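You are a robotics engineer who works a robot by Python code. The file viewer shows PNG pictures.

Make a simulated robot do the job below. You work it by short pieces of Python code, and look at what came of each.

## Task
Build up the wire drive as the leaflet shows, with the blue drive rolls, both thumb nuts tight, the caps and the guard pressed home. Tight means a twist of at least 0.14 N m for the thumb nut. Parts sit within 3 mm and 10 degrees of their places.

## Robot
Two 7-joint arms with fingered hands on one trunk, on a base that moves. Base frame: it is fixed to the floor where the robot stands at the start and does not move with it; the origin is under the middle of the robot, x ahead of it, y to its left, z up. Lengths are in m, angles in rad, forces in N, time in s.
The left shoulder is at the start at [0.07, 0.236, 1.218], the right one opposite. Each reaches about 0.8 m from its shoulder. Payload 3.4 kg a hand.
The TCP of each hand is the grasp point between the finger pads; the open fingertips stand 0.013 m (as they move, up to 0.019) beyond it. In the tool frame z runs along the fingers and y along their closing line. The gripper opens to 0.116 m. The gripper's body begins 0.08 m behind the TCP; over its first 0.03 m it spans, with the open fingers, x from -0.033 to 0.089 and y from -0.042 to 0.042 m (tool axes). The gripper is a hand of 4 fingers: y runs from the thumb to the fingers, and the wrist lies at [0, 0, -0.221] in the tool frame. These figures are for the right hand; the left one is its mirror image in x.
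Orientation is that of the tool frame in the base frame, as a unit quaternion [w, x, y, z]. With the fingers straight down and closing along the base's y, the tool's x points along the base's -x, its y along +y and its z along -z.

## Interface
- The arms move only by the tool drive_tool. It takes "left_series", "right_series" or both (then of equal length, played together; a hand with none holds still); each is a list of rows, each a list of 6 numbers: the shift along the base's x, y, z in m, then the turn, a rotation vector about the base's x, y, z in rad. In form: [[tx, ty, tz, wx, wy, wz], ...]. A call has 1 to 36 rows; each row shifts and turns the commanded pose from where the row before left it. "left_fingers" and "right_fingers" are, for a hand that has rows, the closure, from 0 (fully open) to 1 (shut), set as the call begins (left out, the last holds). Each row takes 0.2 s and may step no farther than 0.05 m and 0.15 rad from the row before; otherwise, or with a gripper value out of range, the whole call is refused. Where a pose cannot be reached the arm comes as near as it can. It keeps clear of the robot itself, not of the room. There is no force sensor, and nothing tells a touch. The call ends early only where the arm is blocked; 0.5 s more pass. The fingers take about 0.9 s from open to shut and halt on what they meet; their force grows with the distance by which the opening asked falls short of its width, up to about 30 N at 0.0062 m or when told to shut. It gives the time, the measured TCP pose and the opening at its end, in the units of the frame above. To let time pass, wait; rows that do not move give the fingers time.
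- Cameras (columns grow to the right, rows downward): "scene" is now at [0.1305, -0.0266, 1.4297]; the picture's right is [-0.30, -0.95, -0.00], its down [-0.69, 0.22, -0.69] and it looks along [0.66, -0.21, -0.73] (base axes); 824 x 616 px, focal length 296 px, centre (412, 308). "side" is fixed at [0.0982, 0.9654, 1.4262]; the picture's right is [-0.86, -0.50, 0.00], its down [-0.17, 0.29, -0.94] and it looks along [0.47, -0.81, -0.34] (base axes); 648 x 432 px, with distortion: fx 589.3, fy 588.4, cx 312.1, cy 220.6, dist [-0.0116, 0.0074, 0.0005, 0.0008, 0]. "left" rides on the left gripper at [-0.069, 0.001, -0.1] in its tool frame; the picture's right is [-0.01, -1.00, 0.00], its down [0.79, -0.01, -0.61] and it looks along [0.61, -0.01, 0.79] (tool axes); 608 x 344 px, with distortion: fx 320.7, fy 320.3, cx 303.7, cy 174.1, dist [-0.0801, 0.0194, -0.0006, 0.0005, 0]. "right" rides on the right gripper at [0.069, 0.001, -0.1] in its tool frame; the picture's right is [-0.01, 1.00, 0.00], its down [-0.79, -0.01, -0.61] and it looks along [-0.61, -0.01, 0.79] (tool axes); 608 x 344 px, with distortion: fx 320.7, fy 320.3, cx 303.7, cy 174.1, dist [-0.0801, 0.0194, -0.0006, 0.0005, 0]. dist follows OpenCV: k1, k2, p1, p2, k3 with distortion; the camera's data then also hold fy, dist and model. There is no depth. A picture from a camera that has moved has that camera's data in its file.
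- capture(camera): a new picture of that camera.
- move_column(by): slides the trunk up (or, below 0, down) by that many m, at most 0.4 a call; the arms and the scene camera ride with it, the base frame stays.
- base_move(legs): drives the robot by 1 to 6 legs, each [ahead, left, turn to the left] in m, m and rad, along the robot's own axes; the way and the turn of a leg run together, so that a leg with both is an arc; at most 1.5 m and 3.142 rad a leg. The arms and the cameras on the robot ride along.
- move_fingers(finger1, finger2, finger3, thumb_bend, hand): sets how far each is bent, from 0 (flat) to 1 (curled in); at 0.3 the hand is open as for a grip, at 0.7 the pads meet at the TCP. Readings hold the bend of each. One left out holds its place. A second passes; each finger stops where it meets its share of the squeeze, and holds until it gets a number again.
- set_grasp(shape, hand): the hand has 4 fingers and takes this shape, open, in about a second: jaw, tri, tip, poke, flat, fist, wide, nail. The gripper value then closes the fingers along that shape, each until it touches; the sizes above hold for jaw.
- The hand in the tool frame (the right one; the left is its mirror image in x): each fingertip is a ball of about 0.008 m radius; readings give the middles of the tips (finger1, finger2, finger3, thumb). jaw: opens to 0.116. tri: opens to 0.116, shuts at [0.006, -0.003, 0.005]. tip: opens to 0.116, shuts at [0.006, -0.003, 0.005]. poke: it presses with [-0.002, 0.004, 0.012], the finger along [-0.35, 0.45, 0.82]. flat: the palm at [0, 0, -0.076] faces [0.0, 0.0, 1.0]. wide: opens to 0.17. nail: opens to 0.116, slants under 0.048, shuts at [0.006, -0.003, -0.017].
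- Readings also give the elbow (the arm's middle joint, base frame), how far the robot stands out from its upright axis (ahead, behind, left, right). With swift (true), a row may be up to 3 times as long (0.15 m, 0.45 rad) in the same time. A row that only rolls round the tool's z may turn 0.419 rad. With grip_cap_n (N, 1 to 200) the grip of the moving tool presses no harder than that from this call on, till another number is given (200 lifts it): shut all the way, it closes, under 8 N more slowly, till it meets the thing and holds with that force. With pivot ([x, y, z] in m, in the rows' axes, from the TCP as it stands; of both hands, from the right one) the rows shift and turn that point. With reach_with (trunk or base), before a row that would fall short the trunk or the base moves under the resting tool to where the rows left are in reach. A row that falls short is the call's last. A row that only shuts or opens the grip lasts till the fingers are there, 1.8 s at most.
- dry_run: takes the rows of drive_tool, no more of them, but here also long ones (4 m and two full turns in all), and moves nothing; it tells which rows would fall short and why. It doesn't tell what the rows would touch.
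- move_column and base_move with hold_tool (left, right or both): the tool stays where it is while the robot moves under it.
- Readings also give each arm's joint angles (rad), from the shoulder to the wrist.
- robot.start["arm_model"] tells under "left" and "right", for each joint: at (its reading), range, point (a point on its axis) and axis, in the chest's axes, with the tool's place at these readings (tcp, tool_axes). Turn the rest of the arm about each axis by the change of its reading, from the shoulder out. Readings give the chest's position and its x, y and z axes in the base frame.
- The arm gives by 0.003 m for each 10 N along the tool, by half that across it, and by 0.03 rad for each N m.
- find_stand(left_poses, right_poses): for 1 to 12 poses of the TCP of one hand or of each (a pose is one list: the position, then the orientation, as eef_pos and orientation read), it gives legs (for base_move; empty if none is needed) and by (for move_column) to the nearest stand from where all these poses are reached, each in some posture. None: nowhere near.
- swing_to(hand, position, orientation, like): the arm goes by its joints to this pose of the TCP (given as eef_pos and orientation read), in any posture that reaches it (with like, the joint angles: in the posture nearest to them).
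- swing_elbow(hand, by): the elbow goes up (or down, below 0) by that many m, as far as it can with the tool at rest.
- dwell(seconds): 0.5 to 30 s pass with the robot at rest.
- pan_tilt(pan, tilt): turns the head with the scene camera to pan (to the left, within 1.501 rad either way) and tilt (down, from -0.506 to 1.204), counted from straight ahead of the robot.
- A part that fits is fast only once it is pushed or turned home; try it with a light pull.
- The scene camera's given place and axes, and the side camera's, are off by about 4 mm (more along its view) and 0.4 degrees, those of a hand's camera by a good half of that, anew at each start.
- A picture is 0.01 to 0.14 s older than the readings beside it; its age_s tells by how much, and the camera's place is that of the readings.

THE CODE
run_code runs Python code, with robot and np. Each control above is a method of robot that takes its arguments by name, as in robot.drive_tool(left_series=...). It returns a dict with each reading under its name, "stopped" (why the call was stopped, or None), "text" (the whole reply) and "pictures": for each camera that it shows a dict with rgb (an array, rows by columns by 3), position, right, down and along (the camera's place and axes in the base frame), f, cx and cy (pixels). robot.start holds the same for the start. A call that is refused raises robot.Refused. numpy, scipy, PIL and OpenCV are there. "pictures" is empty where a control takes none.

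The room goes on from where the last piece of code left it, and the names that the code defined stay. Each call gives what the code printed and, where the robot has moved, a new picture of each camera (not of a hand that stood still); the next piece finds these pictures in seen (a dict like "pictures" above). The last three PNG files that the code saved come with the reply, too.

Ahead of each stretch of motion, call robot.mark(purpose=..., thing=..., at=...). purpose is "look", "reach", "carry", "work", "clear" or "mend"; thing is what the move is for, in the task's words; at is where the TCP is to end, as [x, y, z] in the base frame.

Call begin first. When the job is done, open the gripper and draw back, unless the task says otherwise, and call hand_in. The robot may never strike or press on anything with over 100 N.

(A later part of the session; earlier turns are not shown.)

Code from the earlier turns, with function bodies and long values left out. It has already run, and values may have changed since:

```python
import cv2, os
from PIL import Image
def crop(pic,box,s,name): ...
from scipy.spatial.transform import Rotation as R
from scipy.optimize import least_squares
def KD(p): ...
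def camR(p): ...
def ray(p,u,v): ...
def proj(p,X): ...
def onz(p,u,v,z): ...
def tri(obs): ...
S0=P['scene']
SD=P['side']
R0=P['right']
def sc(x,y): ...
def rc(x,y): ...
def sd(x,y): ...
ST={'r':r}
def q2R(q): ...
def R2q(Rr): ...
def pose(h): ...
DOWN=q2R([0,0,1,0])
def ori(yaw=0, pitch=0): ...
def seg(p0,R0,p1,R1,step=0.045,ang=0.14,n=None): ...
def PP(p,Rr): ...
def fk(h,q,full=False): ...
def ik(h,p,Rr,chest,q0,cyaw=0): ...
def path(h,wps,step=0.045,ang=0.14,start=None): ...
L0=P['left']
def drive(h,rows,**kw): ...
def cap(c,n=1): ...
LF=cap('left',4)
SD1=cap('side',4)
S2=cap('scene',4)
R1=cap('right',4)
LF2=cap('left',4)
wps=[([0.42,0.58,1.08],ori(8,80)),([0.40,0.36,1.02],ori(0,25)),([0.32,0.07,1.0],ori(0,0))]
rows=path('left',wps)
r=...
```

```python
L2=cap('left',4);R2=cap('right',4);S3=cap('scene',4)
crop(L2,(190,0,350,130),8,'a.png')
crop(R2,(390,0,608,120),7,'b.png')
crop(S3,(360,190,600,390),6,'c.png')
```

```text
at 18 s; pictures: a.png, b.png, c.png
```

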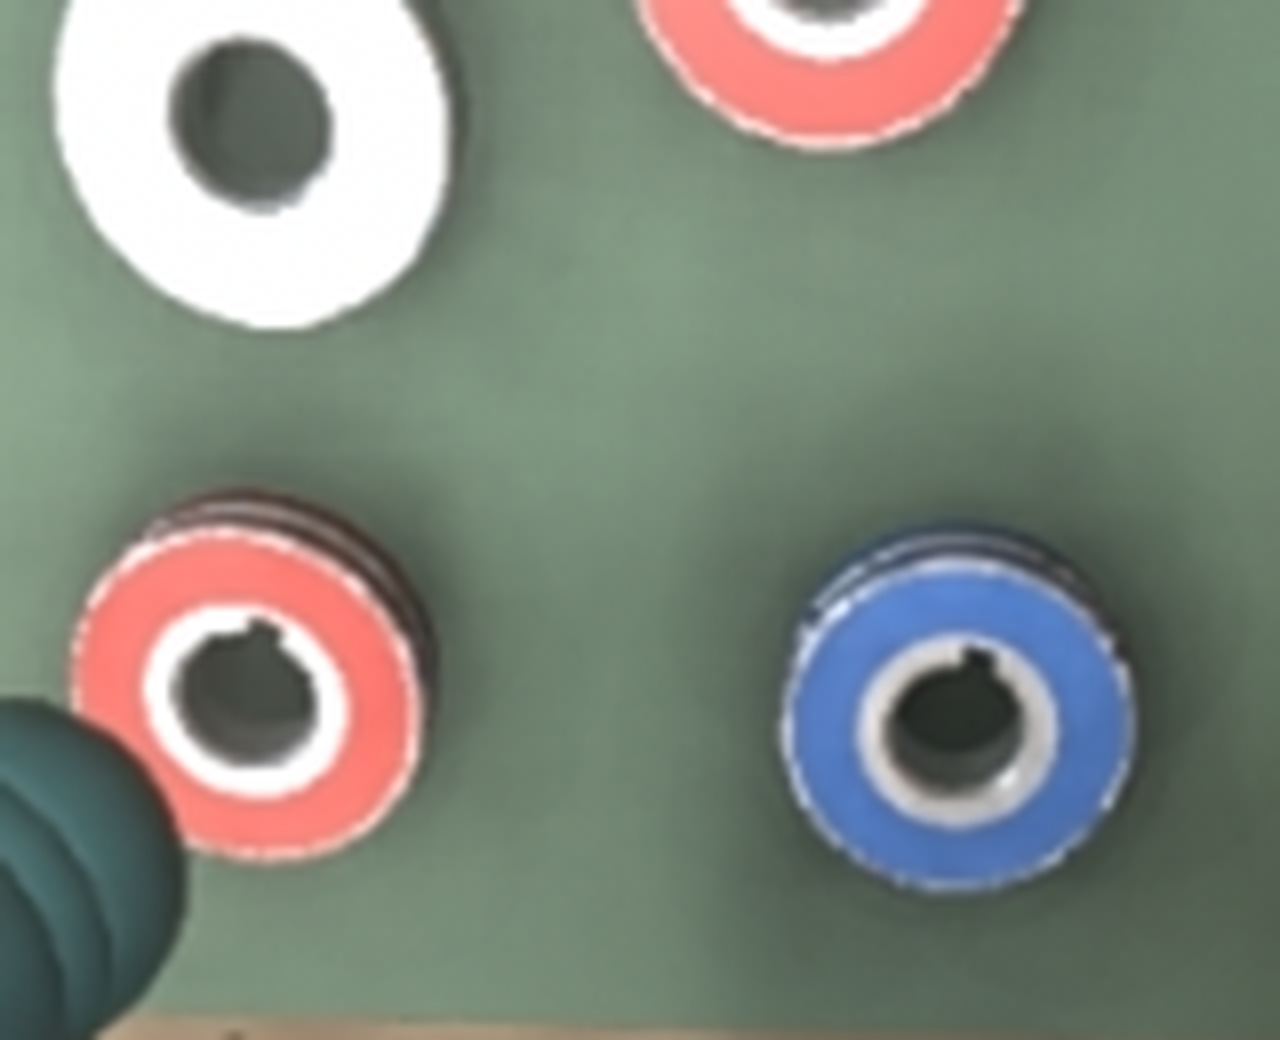

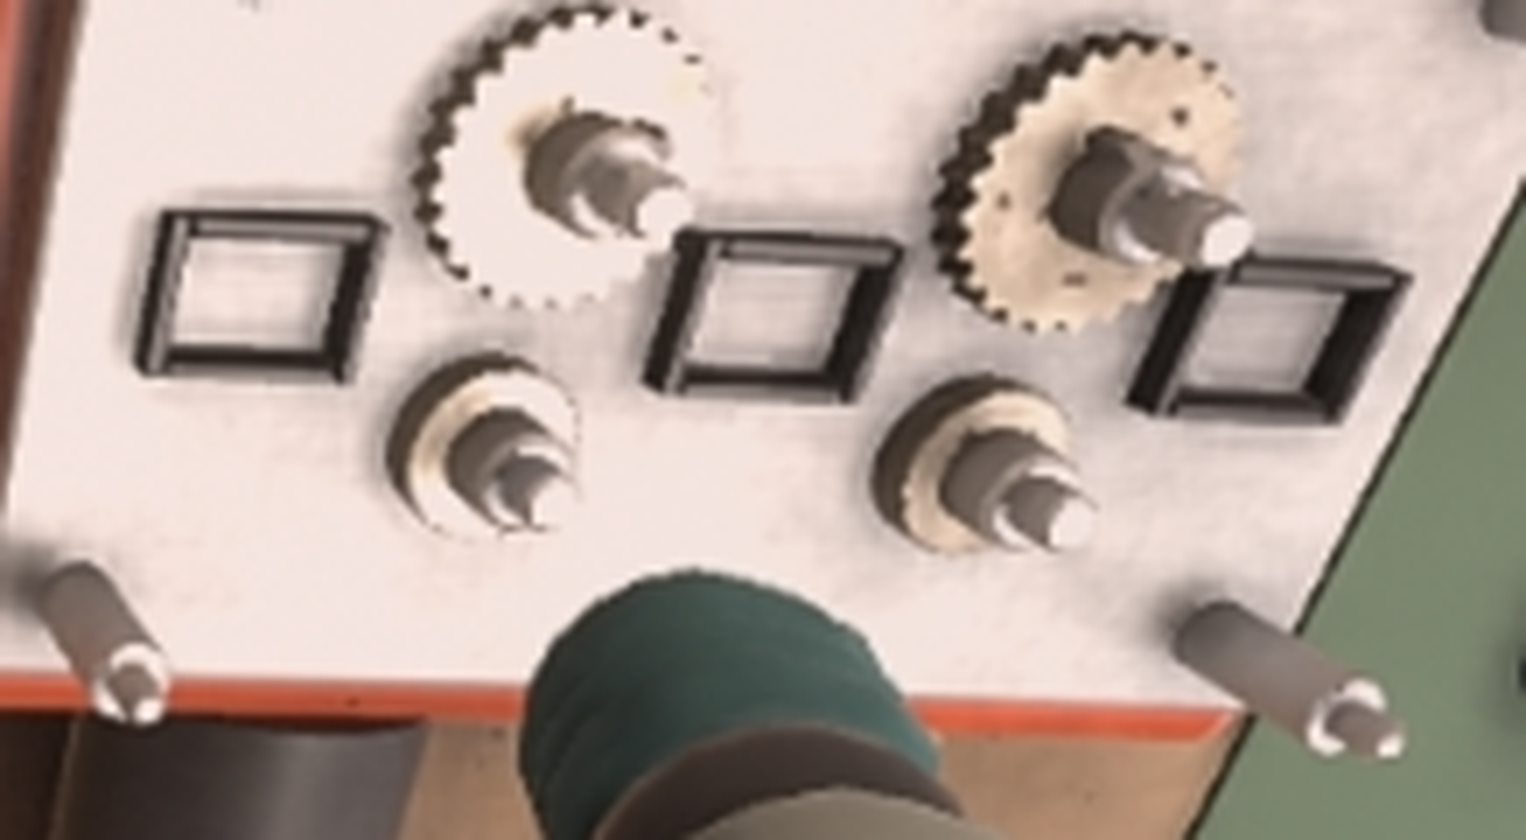

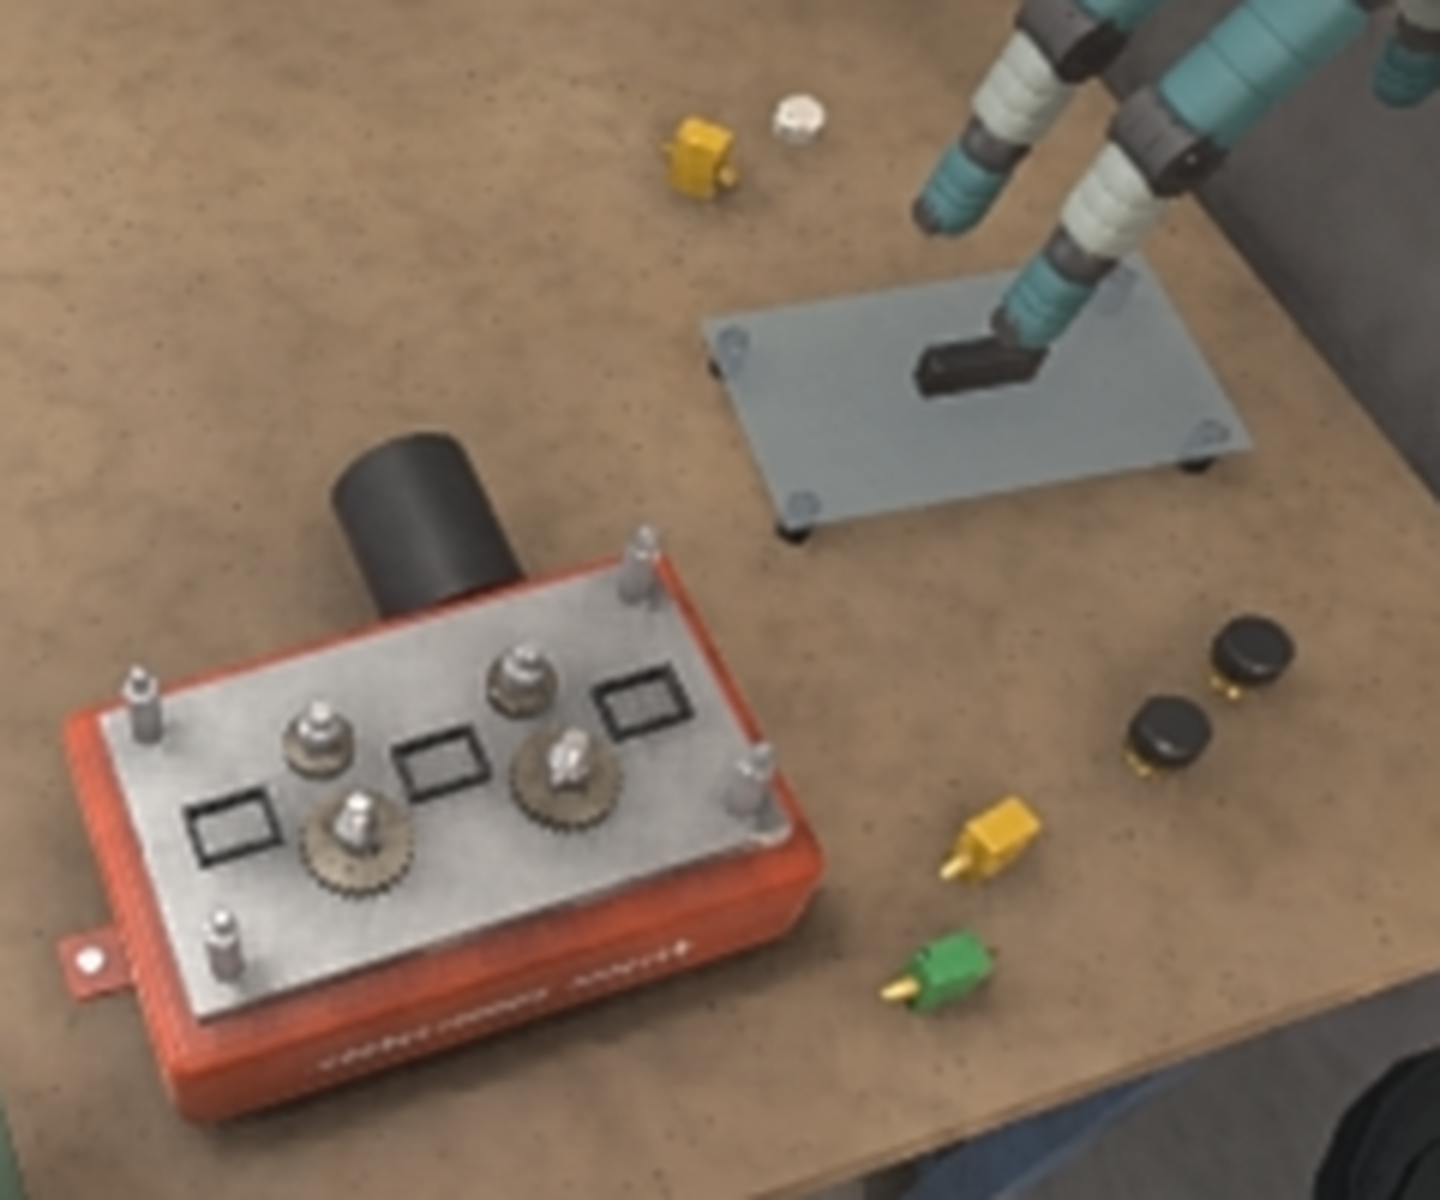

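```python
for p,c in ((S0,'scene'),(S2,'scene'),(S3,'scene'),(SD,'side'),(SD1,'side'),(R0,'right'),(R1,'right'),(R2,'right'),(L2,'left')): p['cam']=c
_cap=cap
def cap(c,n=3):
    p=_cap(c,n); p['cam']=c
    if c in('left','right'): p['tcp'],p['R']=pose(c); p['tips']=np.array(ST['r'][c+'_fingertips'])
    return p
OBS=[]
def addobs(p,x0,y0,s,d,w=1.0):
    for k,(x,y) in d.items(): OBS.append((p,k,x0+x/s-.5,y0+y/s-.5,w))
addobs(R2,390,0,7,dict(shR=(663,210),shL=(1224,243),piR=(553,500),piL=(1069,523),poFR=(146,710),poFL=(1391,745)))
addobs(R1,310,150,8,dict(poNR=(358,612),shR=(657,697),piR=(612,817),piL=(1022,815),poFR=(307,960),cNR=(253,383),cFR=(207,830)))
addobs(S3,360,190,6,dict(poFL=(140,672),poNL=(222,912),poFR=(647,528),poNR=(764,748),shL=(358,802),shR=(574,738),piL=(320,711),piR=(526,652),cFL=(98,716),cNL=(197,1016),cNR=(793,828),cFR=(657,556)))
addobs(S2,600,380,6,dict(poFL=(462,183),poNL=(397,385),poFR=(1273,622),poNR=(1287,927),shL=(627,460),shR=(975,665),piL=(627,372),piR=(962,560),cFL=(353,192),cNL=(258,443),cNR=(1222,1050)))
addobs(SD1,300,195,9,dict(poFL=(322,433),poFR=(636,227),poNR=(937,280),shL=(644,435),shR=(765,352),piL=(509,425),piR=(634,343),cFL=(250,595),cNL=(662,697),cNR=(988,420)))
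addobs(L2,0,0,1,dict(poNL=(540.5,118.5),cNL=(481,106.5)))
G0=dict(cx=0.612,cy=-0.195,yaw=-0.035,z=0.89,a=0.044,b=0.085,hp=0.045,xs=-0.016,ys=0.035,hs=0.035,xi=0.016,hi=0.03,A=0.053,B=0.095)
GK=list(G0)
def feat(g,k):
    sy=1 if k[-1]=='L' else -1
    if k[:2]=='po': l=[g['a']*(1 if k[2]=='F' else -1),g['b']*sy,g['hp']]
    elif k[0]=='c': l=[g['A']*(1 if k[1]=='F' else -1),g['B']*sy,0]
    elif k[:2]=='sh': l=[g['xs'],g['ys']*sy,g['hs']]
    elif k[:2]=='pi': l=[g['xi'],g['ys']*sy,g['hi']]
    return D2W(l,g)
def D2W(l,g=None):
    g=g or G
    return R.from_euler('z',g['yaw']).apply(l)+[g['cx'],g['cy'],g['z']]
def W2D(w,g=None):
    g=g or G
    return R.from_euler('z',-g['yaw']).apply(np.array(w)-[g['cx'],g['cy'],g['z']])
CAMS=['scene','side','left','right']
BI={c:np.zeros(6) for c in CAMS}
def fix(p,b=None):
    b=BI[p['cam']] if b is None else b
    M=camR(p); q=dict(p); q['position']=np.array(p['position'])+M@b[:3]
    M2=M@R.from_rotvec(b[3:]).as_matrix(); q['right'],q['down'],q['along']=M2.T; return q
FREE={}
def bundle():
    global G
    fk_=list(FREE)
    def un(x):
        g=dict(zip(GK,x[:len(GK)])); n=len(GK)
        b={c:x[n+6*i:n+6*i+6] for i,c in enumerate(CAMS)}; n+=24
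        fr={k:x[n+3*i:n+3*i+3] for i,k in enumerate(fk_)}
        return g,b,fr
    def f(x):
        g,b,fr=un(x); res=[]; cache={}
        for p,k,u,v,w in OBS:
            if id(p) not in cache: cache[id(p)]=fix(p,b[p['cam']])
            res+=list((proj(cache[id(p)],fr[k] if k in fr else feat(g,k))[0]-[u,v])*w/0.5)
        for c in CAMS:
            s=(0.004,0.007) if c in('scene','side') else (0.002,0.004)
            res+=list(b[c][:3]/s[0])+list(b[c][3:]/s[1])
        return np.array(res)
    x0=np.r_[[G0[k] for k in GK],np.concatenate([BI[c] for c in CAMS]),np.array([FREE[k] for k in fk_]).ravel()]
    s=least_squares(f,x0,loss='soft_l1',x_scale=0.001)
    G,b,fr=un(s.x); BI.update(b); FREE.update(fr)
    print({k:round(float(v),4) for k,v in G.items()})
    for c in CAMS: print(c,np.round(BI[c][:3]*1000,1),np.round(np.degrees(BI[c][3:]),2))
    e=s.fun[:2*len(OBS)].reshape(-1,2)*0.5
    print('rms',np.sqrt((e**2).mean()),[(OBS[i][0]['cam'],OBS[i][1],np.round(e[i],1).tolist()) for i in np.argsort(-np.abs(e).max(1))[:6]])
    print({k:np.round(v,4).tolist() for k,v in FREE.items()})
FREE.update(blueN=np.array([0.543,0.02,0.836]),redN=np.array([0.53,0.085,0.836]))
addobs(L2,190,0,8,dict(blueN=(957,727),redN=(246,697)))
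addobs(S0,270,220,4,dict(blueN=(280,586),redN=(149,618)))
addobs(SD,0,180,3,dict(blueN=(1070,424),redN=(1015,475)))
bundle()
for k in ('shL','shR','piL','piR'): print(k,feat(G,k))
c=FREE['blueN']; f2=fix(L2)
def px(x,y): return onz(f2,190+x/8-.5,y/8-.5,c[2])
print('roll dia',np.linalg.norm(px(783,727)-px(1135,727)),'bore',np.linalg.norm(px(884,727)-px(1025,727)))
d=px(980,652)-px(957,727); print('keyway dir',np.degrees(np.arctan2(d[1],d[0])),np.linalg.norm(d))
```

```text
{'cx': 0.6095, 'cy': -0.1901, 'yaw': -0.0151, 'z': 0.8942, 'a': 0.0441, 'b': 0.0882, 'hp': 0.0392, 'xs': -0.0186, 'ys': 0.0361, 'hs': 0.0335, 'xi': 0.0188, 'hi': 0.0277, 'A': 0.0561, 'B': 0.1016}
scene [-3.2  2.9 -2.7] [ 0.03 -0.2  -0.28]
side [ 0.2  1.2 -0.1] [-0.25  0.13 -0.07]
left [ 1.6  0.  -2.7] [-0.    0.09 -0.04]
right [0.6 0.2 2.9] [-0.15 -0.08 -0.18]
rms 0.3223381192527513 [('scene', 'poNL', [-0.3, 1.1]), ('scene', 'cNR', [-0.2, 1.1]), ('scene', 'piL', [1.0, 0.3]), ('scene', 'cFR', [-0.9, -0.0]), ('scene', 'poNR', [0.0, -0.8]), ('side', 'piL', [0.0, 0.7])]
{'blueN': [0.538, 0.0265, 0.8356], 'redN': [0.5399, 0.1009, 0.8349]}
shL [ 0.5914 -0.1538  0.9276]
shR [ 0.5903 -0.2259  0.9276]
piL [ 0.6288 -0.1544  0.9219]
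piR [ 0.6277 -0.2265  0.9219]
roll dia 0.03674391140064705 bore 0.014714528806007054
keyway dir -14.497534429123194 0.008468838284466432
at 18 s; pictures: none, as the robot has not moved
```

```python
def ortho(p,c,half,z=None,res=0.0001,yaw=0):
    # top view: picture up = +x, left = +y
    p=fix(p); z=c[2] if z is None else z
    n=int(2*half/res); a=(np.arange(n)-(n-1)/2)*res
    X,Y=np.meshgrid(-a,-a,indexing='ij')
    pts=R.from_euler('z',yaw).apply(np.c_[X.ravel(),Y.ravel(),np.zeros(n*n)])+[c[0],c[1],z]
    uv=proj(p,pts).reshape(n,n,2).astype(np.float32)
    return cv2.remap(p['rgb'],uv[...,0],uv[...,1],cv2.INTER_CUBIC)
def mosaic(ims,name,cols=None,cross=True):
    cols=cols or len(ims); out=[]
    for im in ims:
        im=np.ascontiguousarray(im).copy()
        if cross:
            h,w=im.shape[:2]; cv2.drawMarker(im,(w//2,h//2),(0,255,0),cv2.MARKER_CROSS,12,1)
        out.append(im)
    while len(out)%cols: out.append(np.zeros_like(out[0]))
    Image.fromarray(np.vstack([np.hstack(out[i:i+cols]) for i in range(0,len(out),cols)])).save(name)
bf=onz(fix(S0),*sc(225,414)[1:],0.8355); print(bf)
ims=[ortho(p,bf,0.022) for p in (S0,S2,SD1)]
for k in('shL','shR'):
    ims+=[ortho(p,feat(G,k),0.022,z=G['z']+0.018) for p in (R2,S2,S3)]
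mosaic(ims,'a.png',3)
```

```text
[0.682  0.0429 0.8355]
at 18 s; pictures: a.png
```

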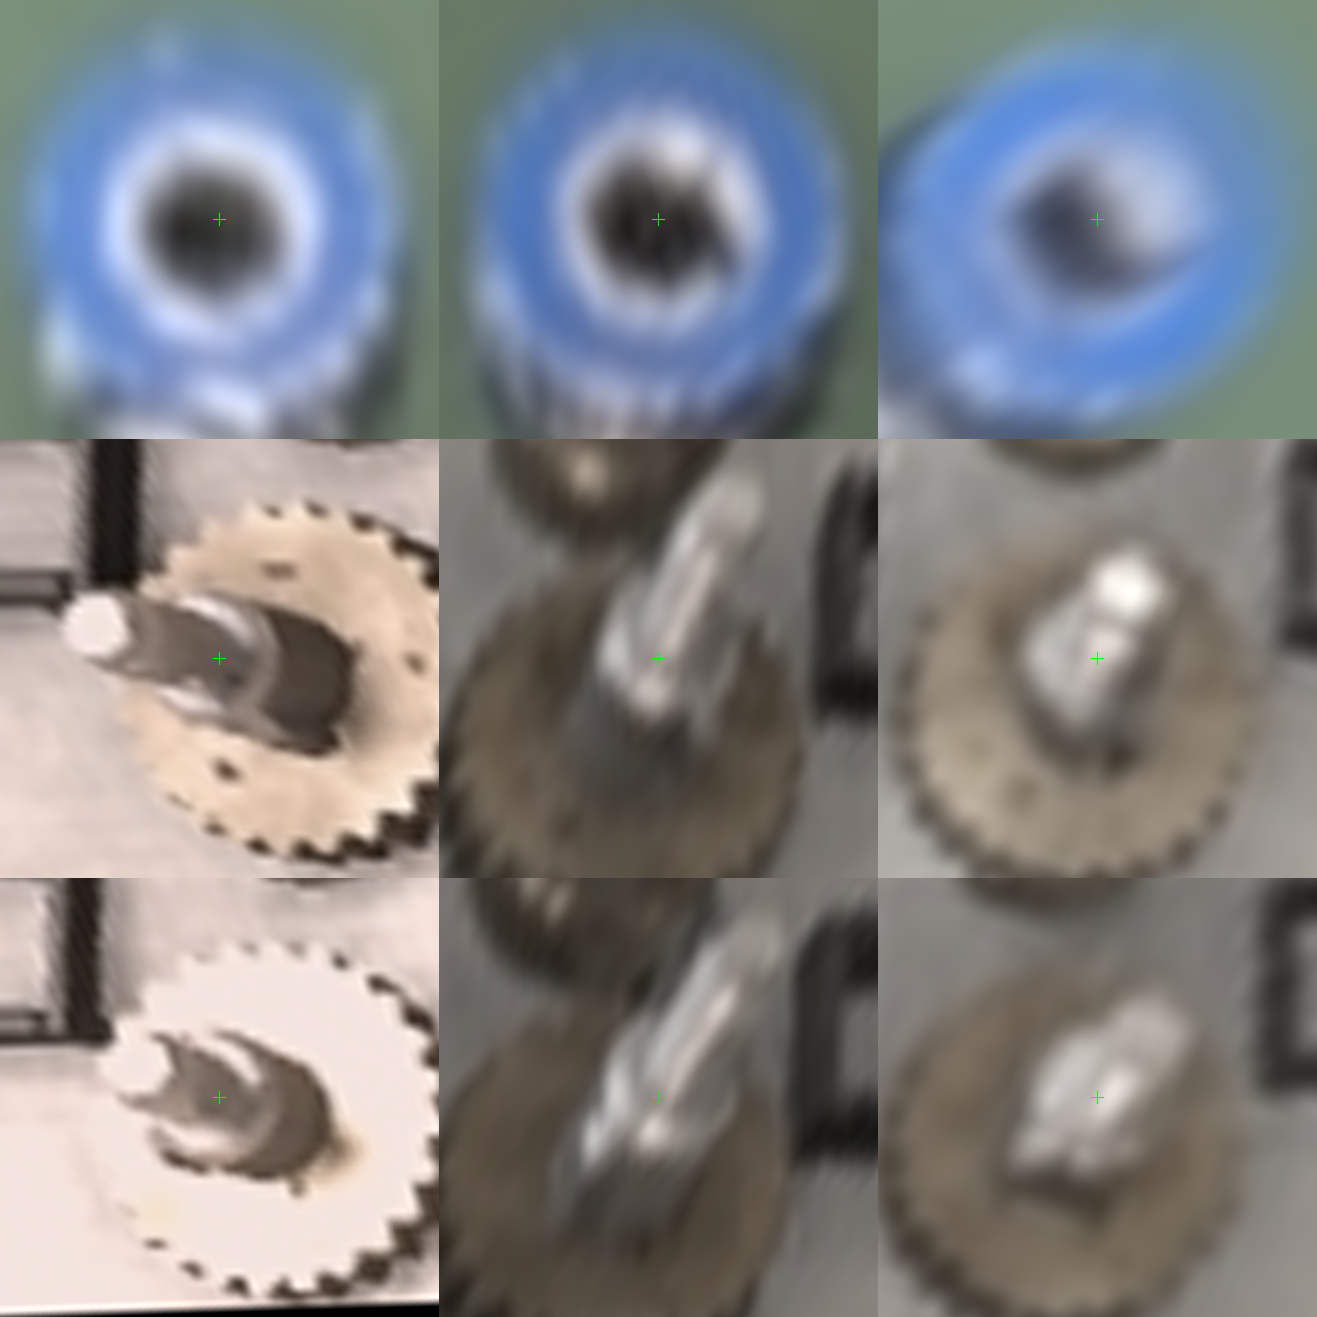

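```python
L2['tcp'],L2['R']=pose('left'); L2['tips']=np.array(r['left_fingertips'])
R2['tcp'],R2['R']=pose('right'); R2['tips']=np.array(r['right_fingertips'])
def circ(c,rad,n=48,Rr=None):
    t=np.linspace(0,2*np.pi,n); P_=np.c_[rad*np.cos(t),rad*np.sin(t),0*t]
    return (Rr.apply(P_) if Rr is not None else P_)+c
def ballring(p,c,rad):
    d=c-p['position'];d/=np.linalg.norm(d);a=np.cross(d,[1,0.3,0.2]);a/=np.linalg.norm(a);b=np.cross(d,a)
    t=np.linspace(0,2*np.pi,40); return c+rad*(np.outer(np.cos(t),a)+np.outer(np.sin(t),b))
def show(p,box,s,name,curves=(),tips=False,raw=False,gamma=1):
    f=p if raw else fix(p)
    im=np.array(Image.fromarray(p['rgb']).crop(box).resize((int((box[2]-box[0])*s),int((box[3]-box[1])*s)),Image.BICUBIC))
    if gamma!=1: im=(255*(im/255.)**gamma).astype(np.uint8)
    curves=list(curves)
    if tips: curves+=[ballring(f,p['tcp']+p['R'].apply(t),0.008) for t in p['tips']]
    cols=[(255,0,0),(0,255,0),(255,255,0),(255,0,255),(0,255,255)]
    for i,c in enumerate(curves):
        uv=(proj(f,c)-box[:2]+0.5)*s-0.5
        if len(uv)==1: cv2.drawMarker(im,tuple(int(round(x)) for x in uv[0]),cols[i%5],cv2.MARKER_CROSS,10,1)
        else: cv2.polylines(im,[np.round(uv*16).astype(np.int32)],False,cols[i%5],1,cv2.LINE_AA,4)
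    if name: Image.fromarray(im).save(name)
    return im
show(L2,(130,70,470,240),4.5,'a.png',tips=True,raw=True)
show(R2,(60,70,540,240),3.2,'b.png',tips=True,raw=True)
for p in (L2,R2,):
    print(p['R'].inv().apply(p['position']-p['tcp']), p['R'].inv().apply(camR(p).T))
```

```text
[-0.0675  0.0015 -0.0977] [[-0.0099 -0.9999  0.0018]
 [ 0.7953 -0.009  -0.6062]
 [ 0.6062 -0.0045  0.7953]]
[ 0.068   0.0014 -0.1004] [[-0.0084  1.      0.0023]
 [-0.7955 -0.0053 -0.6059]
 [-0.6059 -0.0069  0.7955]]
at 18 s; pictures: a.png, b.png
```

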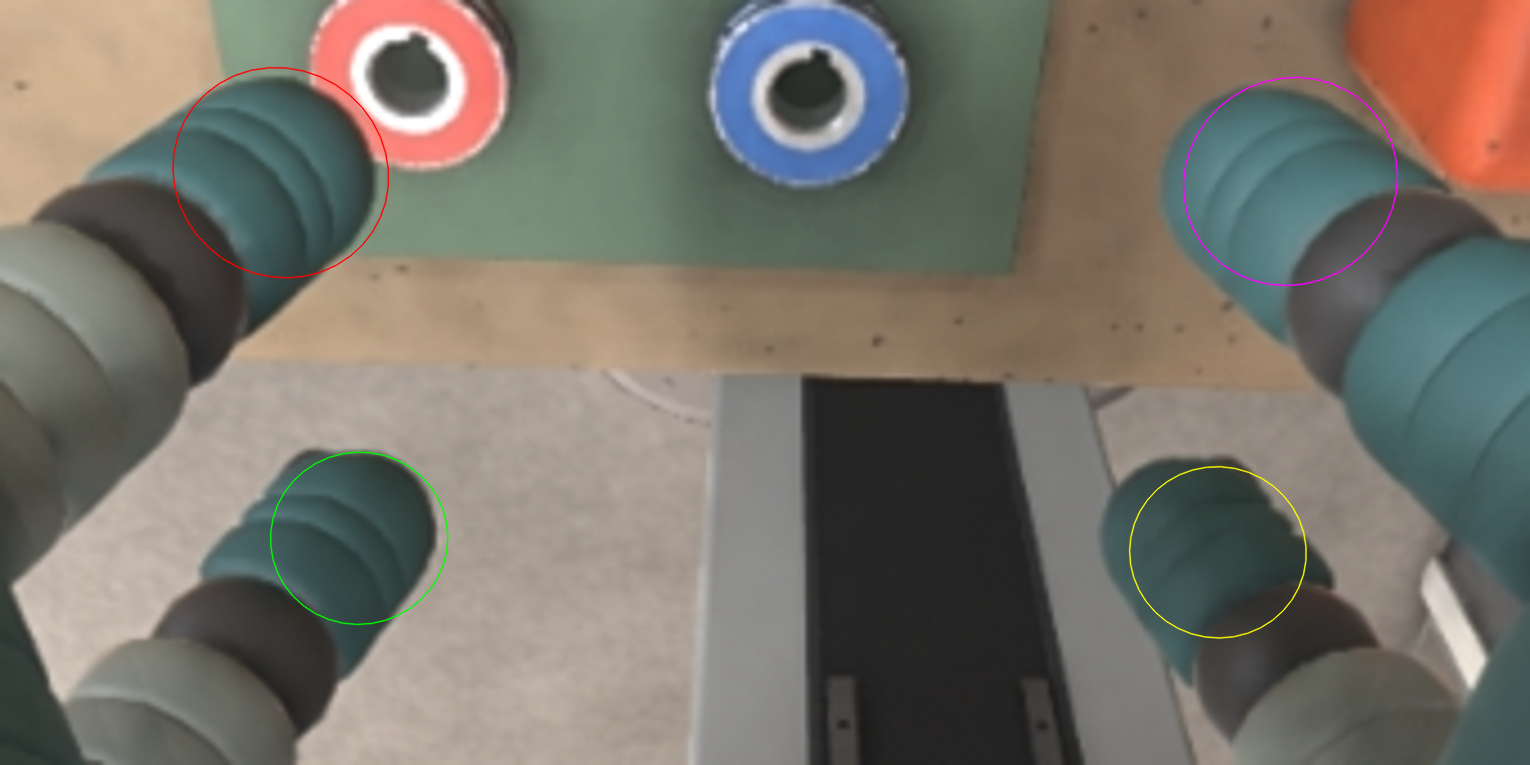

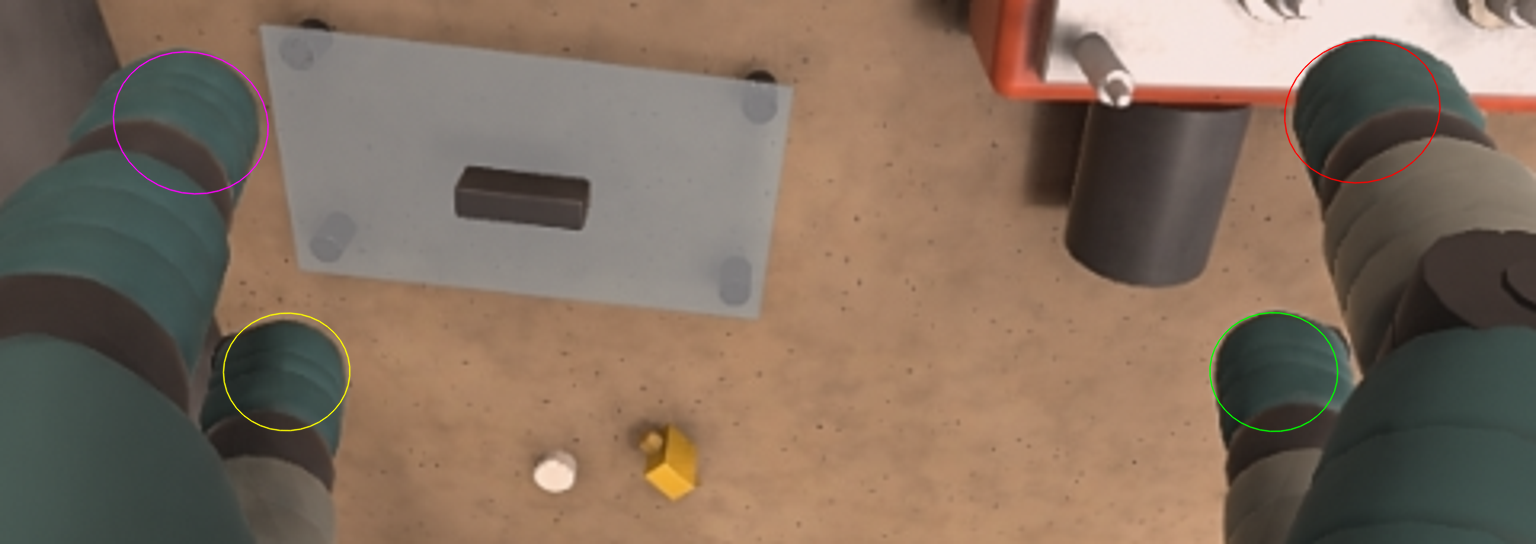

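```python
def rel(p,t,q):
    Rr=q2R(q); print(Rr.inv().apply(p['position']-np.array(t)), np.round(Rr.inv().apply(camR(p).T).ravel(),4))
rel(L0,[0.4114,0.0085,1.1908],[0.001,0,1,0])
rel(LF,[0.4171,0.6011,1.1005],[0.705,-0.049,0.705,0.049])
rel(LF2,[0.4251,0.6496,1.0652],R2q(R.from_rotvec(np.radians([17.43,-82.73,19.33]))*DOWN))
rel(L2,[0.5746,0.0324,0.99],[0,-0.004,1,0])
rel(R0,[0.3425,-0.3394,1.1065],[-0.001,0,1,0])
rel(R1,[0.3428,-0.3379,1.1081],[-0.001,0,1,-0.001])
rel(R2,[0.595,-0.3778,1.108],[-0.001,-0.002,1,0.002])
c=robot.capture(camera='left'); print(c['text']); print({a:b for a,b in c['pictures']['left'].items() if a!='rgb'}); print(L2['position'],seen['left']['position'] if 'left' in seen else None)
print(R0['position'],R1['position'],R2['position'])
```

```text
[-0.0696  0.0026 -0.0981] [-0.0085 -1.      0.0003  0.7932 -0.0069 -0.6089  0.6089 -0.0049  0.7932]
[-0.0684  0.0015 -0.0986] [-0.0117 -0.9999  0.0004  0.7947 -0.0096 -0.6069  0.6069 -0.0068  0.7948]
[-0.0685  0.0014 -0.1   ] [-0.0098 -1.     -0.0007  0.7952 -0.0073 -0.6063  0.6062 -0.0065  0.7952]
[-0.0675  0.0015 -0.0977] [-0.0099 -0.9999  0.0018  0.7953 -0.009  -0.6062  0.6062 -0.0045  0.7953]
[ 0.068   0.0012 -0.1004] [-0.0102  0.9999 -0.0006 -0.7942 -0.0084 -0.6077 -0.6076 -0.0058  0.7942]
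[ 0.0696 -0.0001 -0.0991] [-0.008   1.     -0.0023 -0.7944 -0.0077 -0.6073 -0.6073 -0.0031  0.7945]
[ 0.068   0.0014 -0.1004] [-0.0084  1.      0.0023 -0.7955 -0.0053 -0.6059 -0.6059 -0.0069  0.7955]
taken
{'position': array([0.6421, 0.0344, 1.0877]), 'right': array([ 0.0179, -0.9999, -0.0018]), 'down': array([-0.7951, -0.0153,  0.6062]), 'along': array([-0.6061, -0.0093, -0.7953]), 'f': 320.7, 'cx': 303.7, 'cy': 174.1, 'fy': 320.3, 'dist': array([-0.0801,  0.0194, -0.0006,  0.0005,  0.    ]), 'model': 'radial', 'age_s': 0.048}
[0.6421 0.0344 1.0877] [0.6421 0.0344 1.0877]
[ 0.2747 -0.3382  1.207 ] [ 0.2734 -0.3378  1.2073] [ 0.5272 -0.3771  1.2085]
at 18 s; pictures: none, as the robot has not moved
```

```python
CO={'left':np.array([-0.069,0.0012,-0.0995]),'right':np.array([0.0688,0.001,-0.1])}
CM={'left':np.array([[-0.0100,-0.9999,0.0005],[0.7947,-0.0082,-0.6070],[0.6070,-0.0057,0.7947]]).T,
    'right':np.array([[-0.0089,1.0,-0.0002],[-0.7947,-0.0071,-0.6070],[-0.6070,-0.0053,0.7947]]).T}
CM={k:R.from_matrix(v) for k,v in CM.items()}
def cap(c,n=3):
    p=_cap(c,n); p['cam']=c
    if c in('left','right'):
        t,Rr=pose(c); p['tips']=np.array(ST['r'][c+'_fingertips']); p['raw']=(np.array(p['position']),camR(p),t,Rr)
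        Rc=R.from_matrix(camR(p))*CM[c].inv()
        Rm=R.from_rotvec(0.5*(Rc*Rr.inv()).as_rotvec())*Rr
        tm=0.5*(t+p['position']-Rm.apply(CO[c]))
        p['tcp'],p['R']=tm,Rm
        p['position']=tm+Rm.apply(CO[c]); p['right'],p['down'],p['along']=(Rm*CM[c]).as_matrix().T
        EST[c]=(tm,Rm,ST['r']['time'])
    return p
EST={}
def est(h):
    if h in EST and EST[h][2]==ST['r']['time']: return EST[h][:2]
    return pose(h)
def go(h,wps,**kw):
    rows=path(h,wps,start=est(h))
    return drive(h,rows,**kw)
def yawof(Rr): 
    m=(Rr*DOWN.inv()).as_matrix(); return np.degrees(np.arctan2(m[1,0],m[0,0]))
L2b=cap('left')
robot.mark(purpose="reach", thing="blue drive roll", at=[0.538,0.0265,0.836])
r=go('left',[([0.538,0.0265,0.885],ori(-55))],left_fingers=0.55)
L3=cap('left'); print(L3['tcp'],L3['raw'][2],r['left_fingertips'])
show(L3,(150,0,460,250),4,'a.png',[circ(FREE['blueN'],0.0183),circ(FREE['blueN'],0.0073)],tips=True)
```

```text
left stopped None t 19.8 pos [0.5391 0.0256 0.8852] rot [  0.24   0.24 -55.18] w 0.0514 q [1.438, 0.569, -1.874, 2.264, -1.902, 1.363, -0.789]
[0.5397 0.0264 0.8859] [0.5391 0.0256 0.8852] [[-0.0183, 0.0334, 0.0055], [0.0189, 0.0342, 0.0055], [0.0189, -0.0337, 0.0053], [-0.019, -0.0336, 0.0041]]
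at 20 s; pictures: scene, left, side, a.png
```

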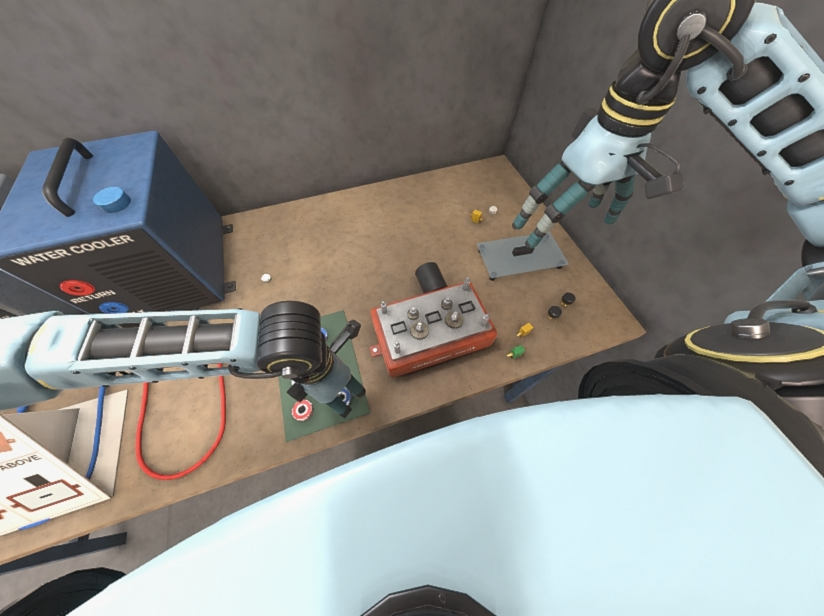

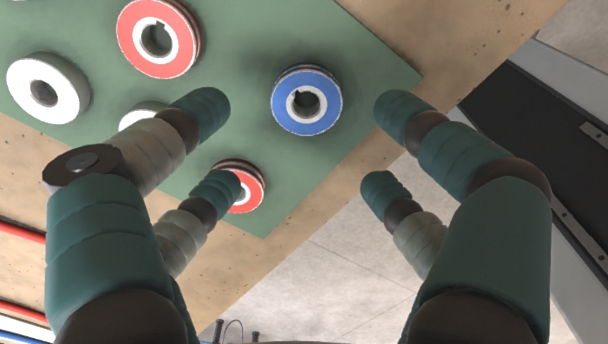

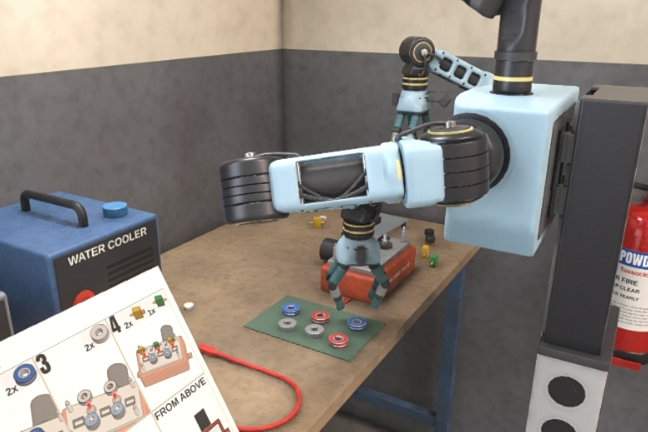

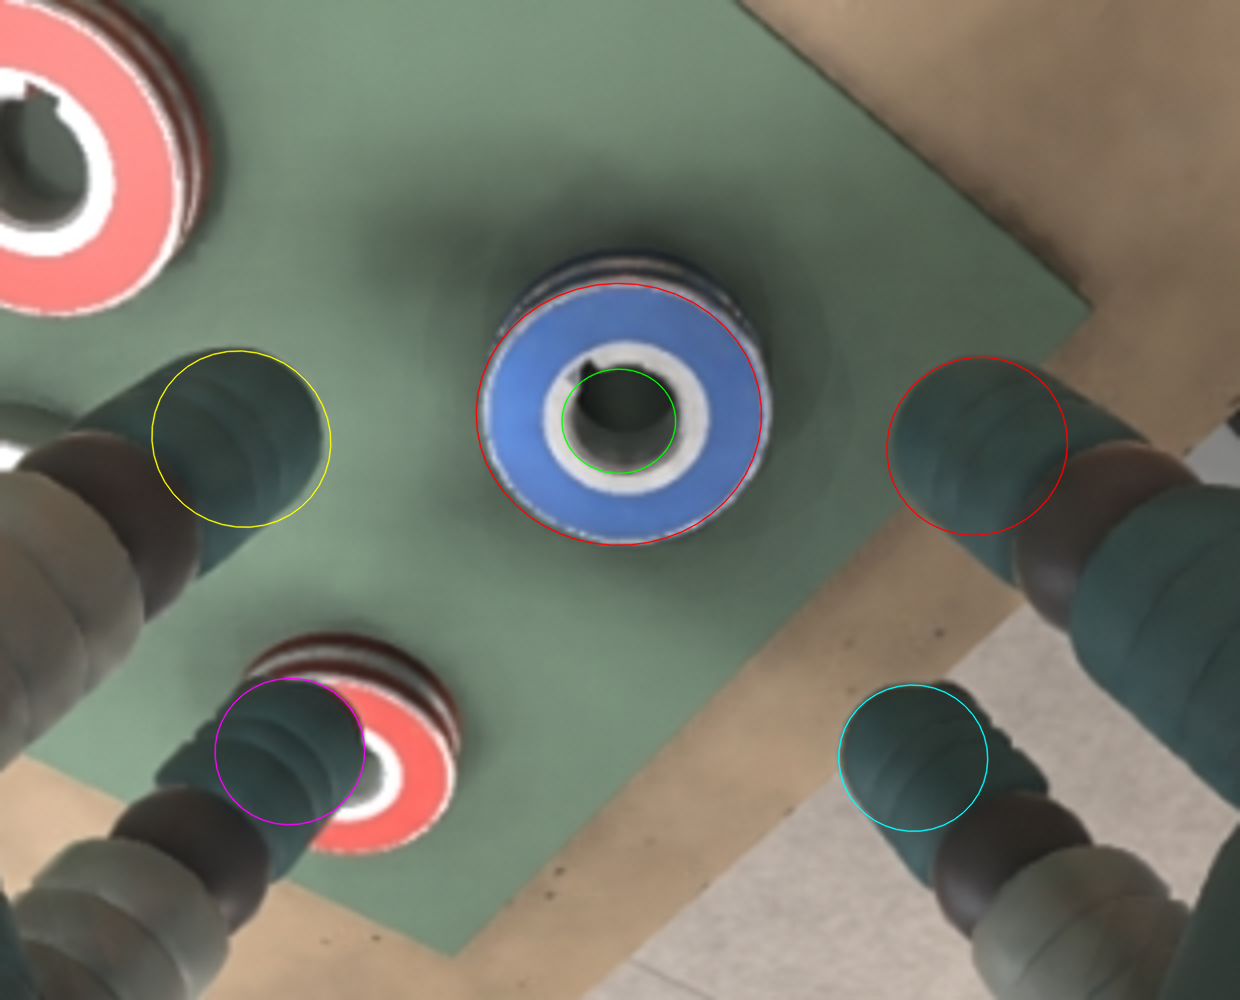

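```python
from scipy.ndimage import map_coordinates, gaussian_filter1d
def chan(p,kind):
    a=p['rgb'].astype(float)
    if kind=='blue': return a[...,2]-a[...,0]
    if kind=='red': return a[...,0]-a[...,2]
    if kind=='yel': return (a[...,0]+a[...,1])/2-a[...,2]
    if kind=='grn': return a[...,1]-a[...,0]
    return a.mean(2)
def fitcirc(p,c,rad,kind='g',sign=0,win=0.002,angs=None,it=3,fixr=False):
    f=fix(p); I=chan(p,kind); c=np.array(c,float)
    angs=np.radians(np.arange(0,360,5) if angs is None else np.array(angs))
    for k in range(it):
        rr=rad+np.linspace(-win,win,61); pts=[]
        for a in angs:
            X=c+np.outer(rr,[np.cos(a),np.sin(a),0]); uv=proj(f,X)
            if uv.min()<1 or uv[:,0].max()>I.shape[1]-2 or uv[:,1].max()>I.shape[0]-2: continue
            g=gaussian_filter1d(map_coordinates(I,[uv[:,1],uv[:,0]],order=3,mode='nearest'),2,order=1)
            g=np.abs(g) if sign==0 else g*sign
            i=np.argmax(g)
            if 0<i<60: pts.append(X[i])
        pts=np.array(pts)
        fun=lambda x:(np.linalg.norm(pts[:,:2]-x[:2],axis=1)-(rad if fixr else x[2]))*1000
        s=least_squares(fun,np.r_[c[:2],rad],loss='cauchy',f_scale=0.15,x_scale=0.001)
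        c[:2]=s.x[:2]; rad=rad if fixr else s.x[2]; win=max(0.0008,win*0.6)
    return c,rad,float(np.median(np.abs(s.fun))),len(pts)
L2b['rgb']=L2['rgb']
for p in (L2b,L3):
    print(fitcirc(p,FREE['blueN'],0.0105,'blue',1),fitcirc(p,FREE['blueN'],0.0175,'blue',-1))
c2=fitcirc(L2b,FREE['blueN'],0.0105,'blue',1)[0];c3=fitcirc(L3,FREE['blueN'],0.0105,'blue',1)[0]
print(tri([(fix(L2b),*proj(fix(L2b),c2)[0]),(fix(L3),*proj(fix(L3),c3)[0])]))
def keyang(p,c,rad=0.0082,sign=-1,rng=None):
    f=fix(p); I=chan(p,'g'); a=np.radians(np.arange(-180,180,0.5))
    v=np.mean([map_coordinates(I,proj(f,c+q*np.c_[np.cos(a),np.sin(a),0*a])[:,::-1].T,order=3) for q in (rad-0.0003,rad,rad+0.0003)],0)
    v=sign*(v-np.median(v)); 
    if rng is not None: v=np.where(np.abs((np.degrees(a)-rng+180)%360-180)<35,v,0)
    i=np.argmax(gaussian_filter1d(v,8,mode='wrap')); d=(np.arange(720)-i+360)%720-360
    w=np.where(np.abs(d)<50,np.clip(v,0,None),0); m=v>0.5*w.max()
    m&=np.abs(d)<50
    return np.degrees(a[i])+0.5*(d[m].min()+d[m].max())/2, (d[m].max()-d[m].min())*0.5
print(keyang(L2b,c2),keyang(L3,c3))
mosaic([ortho(L2b,c2,0.022,res=0.00007),ortho(L3,c3,0.022,res=0.00007)],'a.png')
print(L3['R'].inv().apply(c3-L3['tcp']))
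```

```text
(array([0.5375, 0.0261, 0.8356]), np.float64(0.010576334732112775), 0.05527914732109292, 72) (array([0.5375, 0.026 , 0.8356]), np.float64(0.017478999322412224), 0.07727127906556608, 72)
(array([0.5373, 0.0258, 0.8356]), np.float64(0.010594732122294821), 0.028754952913470112, 72) (array([0.5374, 0.0258, 0.8356]), np.float64(0.01764988736476851), 0.03005114905358687, 72)
(array([0.5372, 0.0261, 0.8348]), [[-0.0, 0.1], [-0.0, -0.1]])
(np.float64(-14.25), np.float64(23.5)) (np.float64(-18.25), np.float64(19.5))
[ 0.0006 -0.0024  0.0504]
at 20 s; pictures: a.png
```

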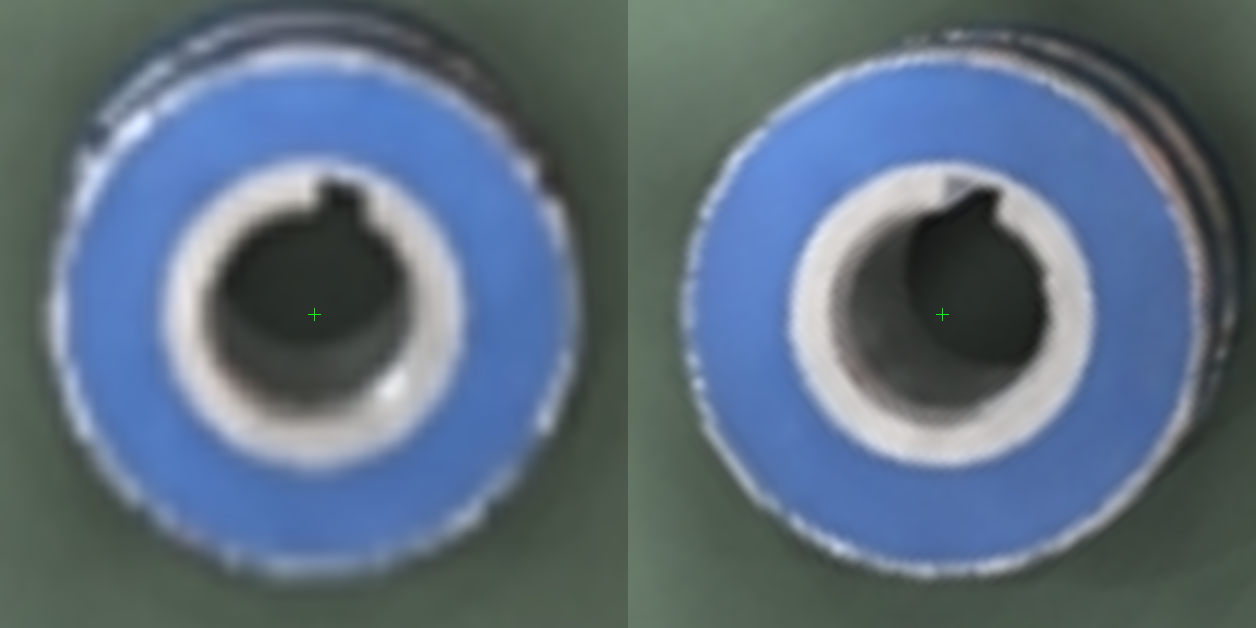

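```python
Z6=[[0.0]*6]
r=go('left',[([0.5373,0.0259,0.860],ori(-55)),([0.5373,0.0259,0.8365],ori(-55),0.012)])
L4=cap('left'); c4=fitcirc(L4,c3,0.0106,'blue',1); print(c4,L4['R'].inv().apply(c4[0]-L4['tcp']),L4['tcp'])
show(L4,(150,40,460,260),4,'a.png',[circ(c4[0],0.0184),circ(c4[0],0.0106)],tips=True)
```

```text
left stopped None t 20.8 pos [0.5361 0.0251 0.8366] rot [  0.     0.   -54.67] w 0.0514 q [1.344, 0.538, -1.957, 2.183, -2.035, 1.29, -0.778]
(array([0.5369, 0.0259, 0.8356]), np.float64(0.010570191734686615), 0.02818759652278586, 72) [0.     0.001  0.0008] [0.5361 0.0253 0.8364]
at 21 s; pictures: scene, left, side, a.png
```

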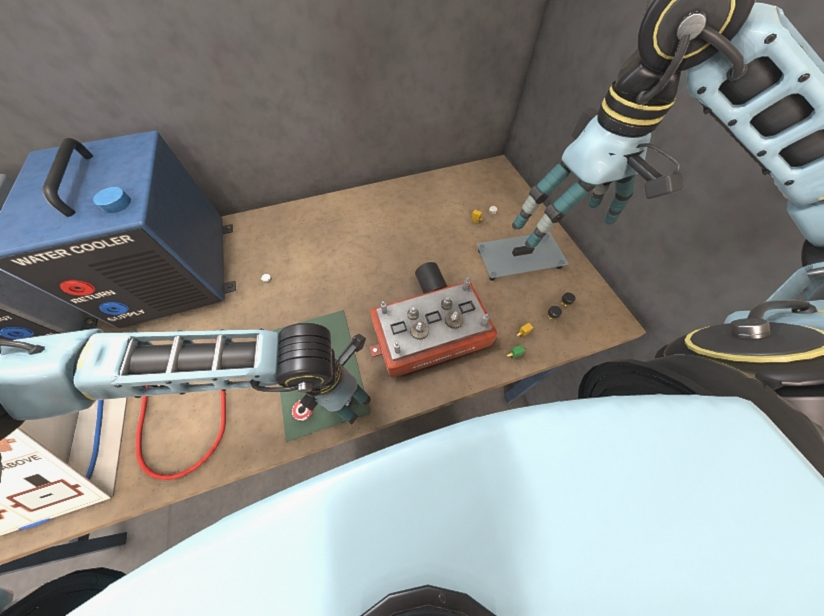

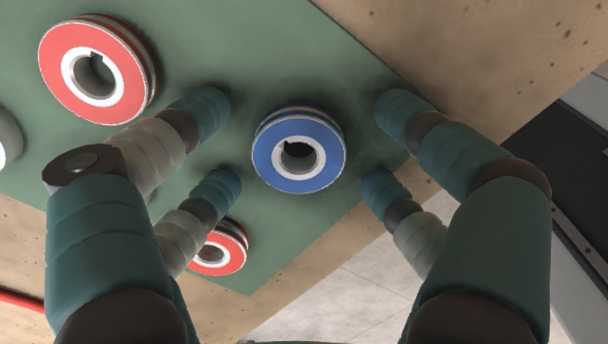

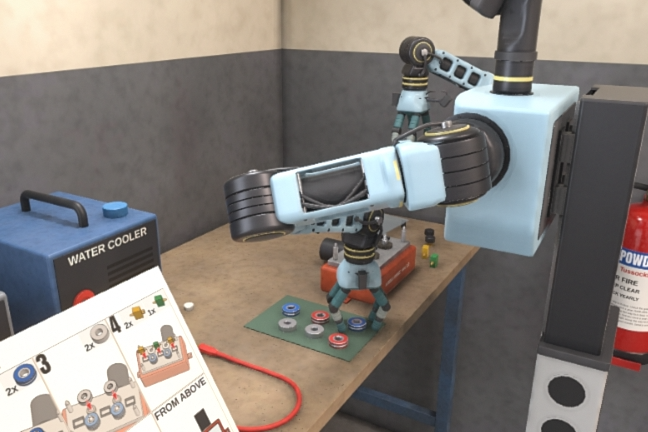

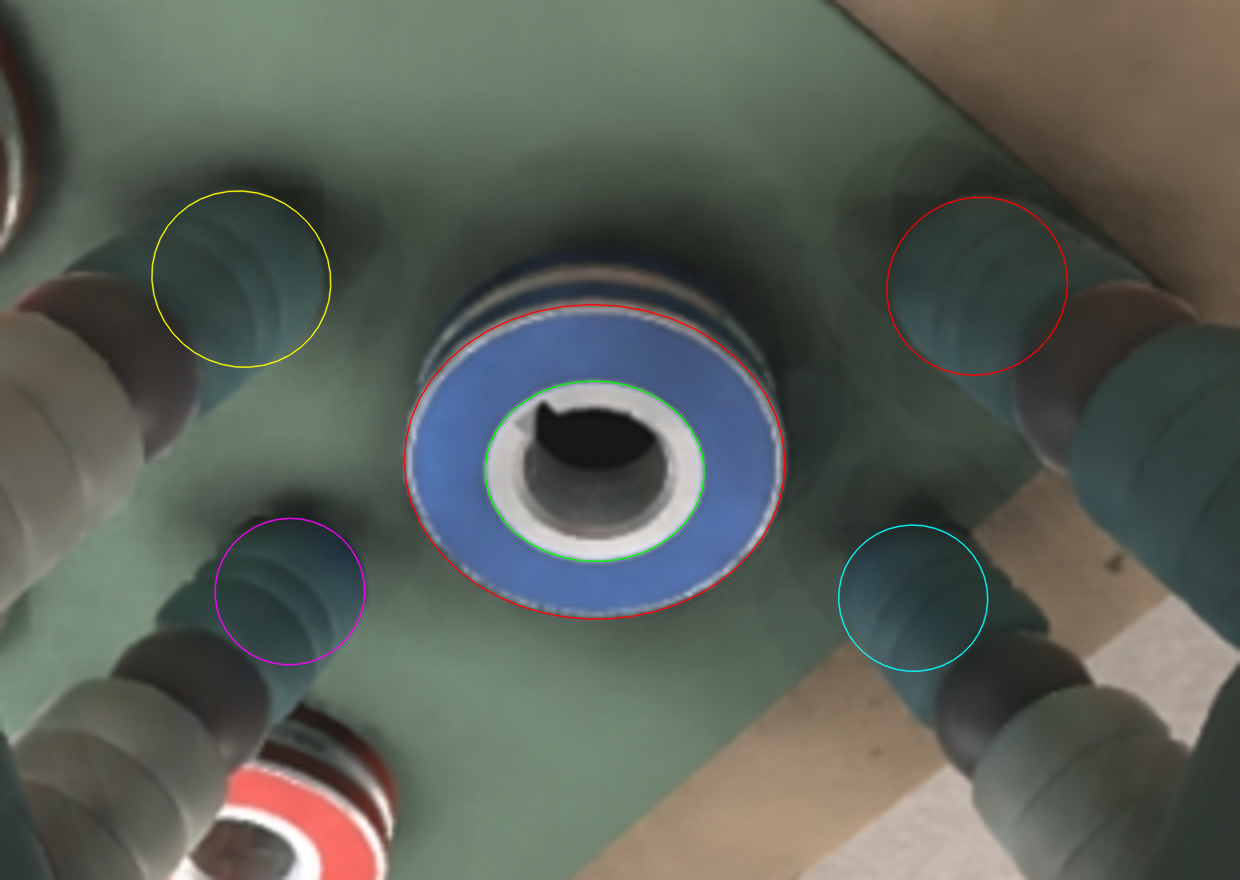

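```python
r=drive('left',Z6,left_fingers=1.0,grip_cap_n=10)
print(r['left_bend'],r['left_fingertips'])
L5=cap('left'); c5=fitcirc(L5,c4[0],0.0106,'blue',1); print(c5,L5['R'].inv().apply(c5[0]-L5['tcp']),L5['tcp'])
show(L5,(150,40,460,260),4,'a.png',[circ(c5[0],0.0184),circ(c5[0],0.0106)],tips=True)
```

```text
left stopped None t 22.5 pos [0.536  0.0239 0.8371] rot [ -0.36  -0.12 -54.92] w 0.014 q [1.346, 0.541, -1.955, 2.185, -2.035, 1.286, -0.782]
[0.65, 0.63, 0.63, 0.66] [[-0.0192, 0.0149, 0.0051], [0.0188, 0.0189, 0.0052], [0.0187, -0.0186, 0.0054], [-0.0189, -0.0148, 0.005]]
(array([0.5355, 0.0252, 0.8356]), np.float64(0.010551597260914588), 0.031803026079546895, 72) [0.0005 0.0005 0.0015] [0.5354 0.0246 0.8371]
at 22 s; pictures: scene, left, side, a.png
```

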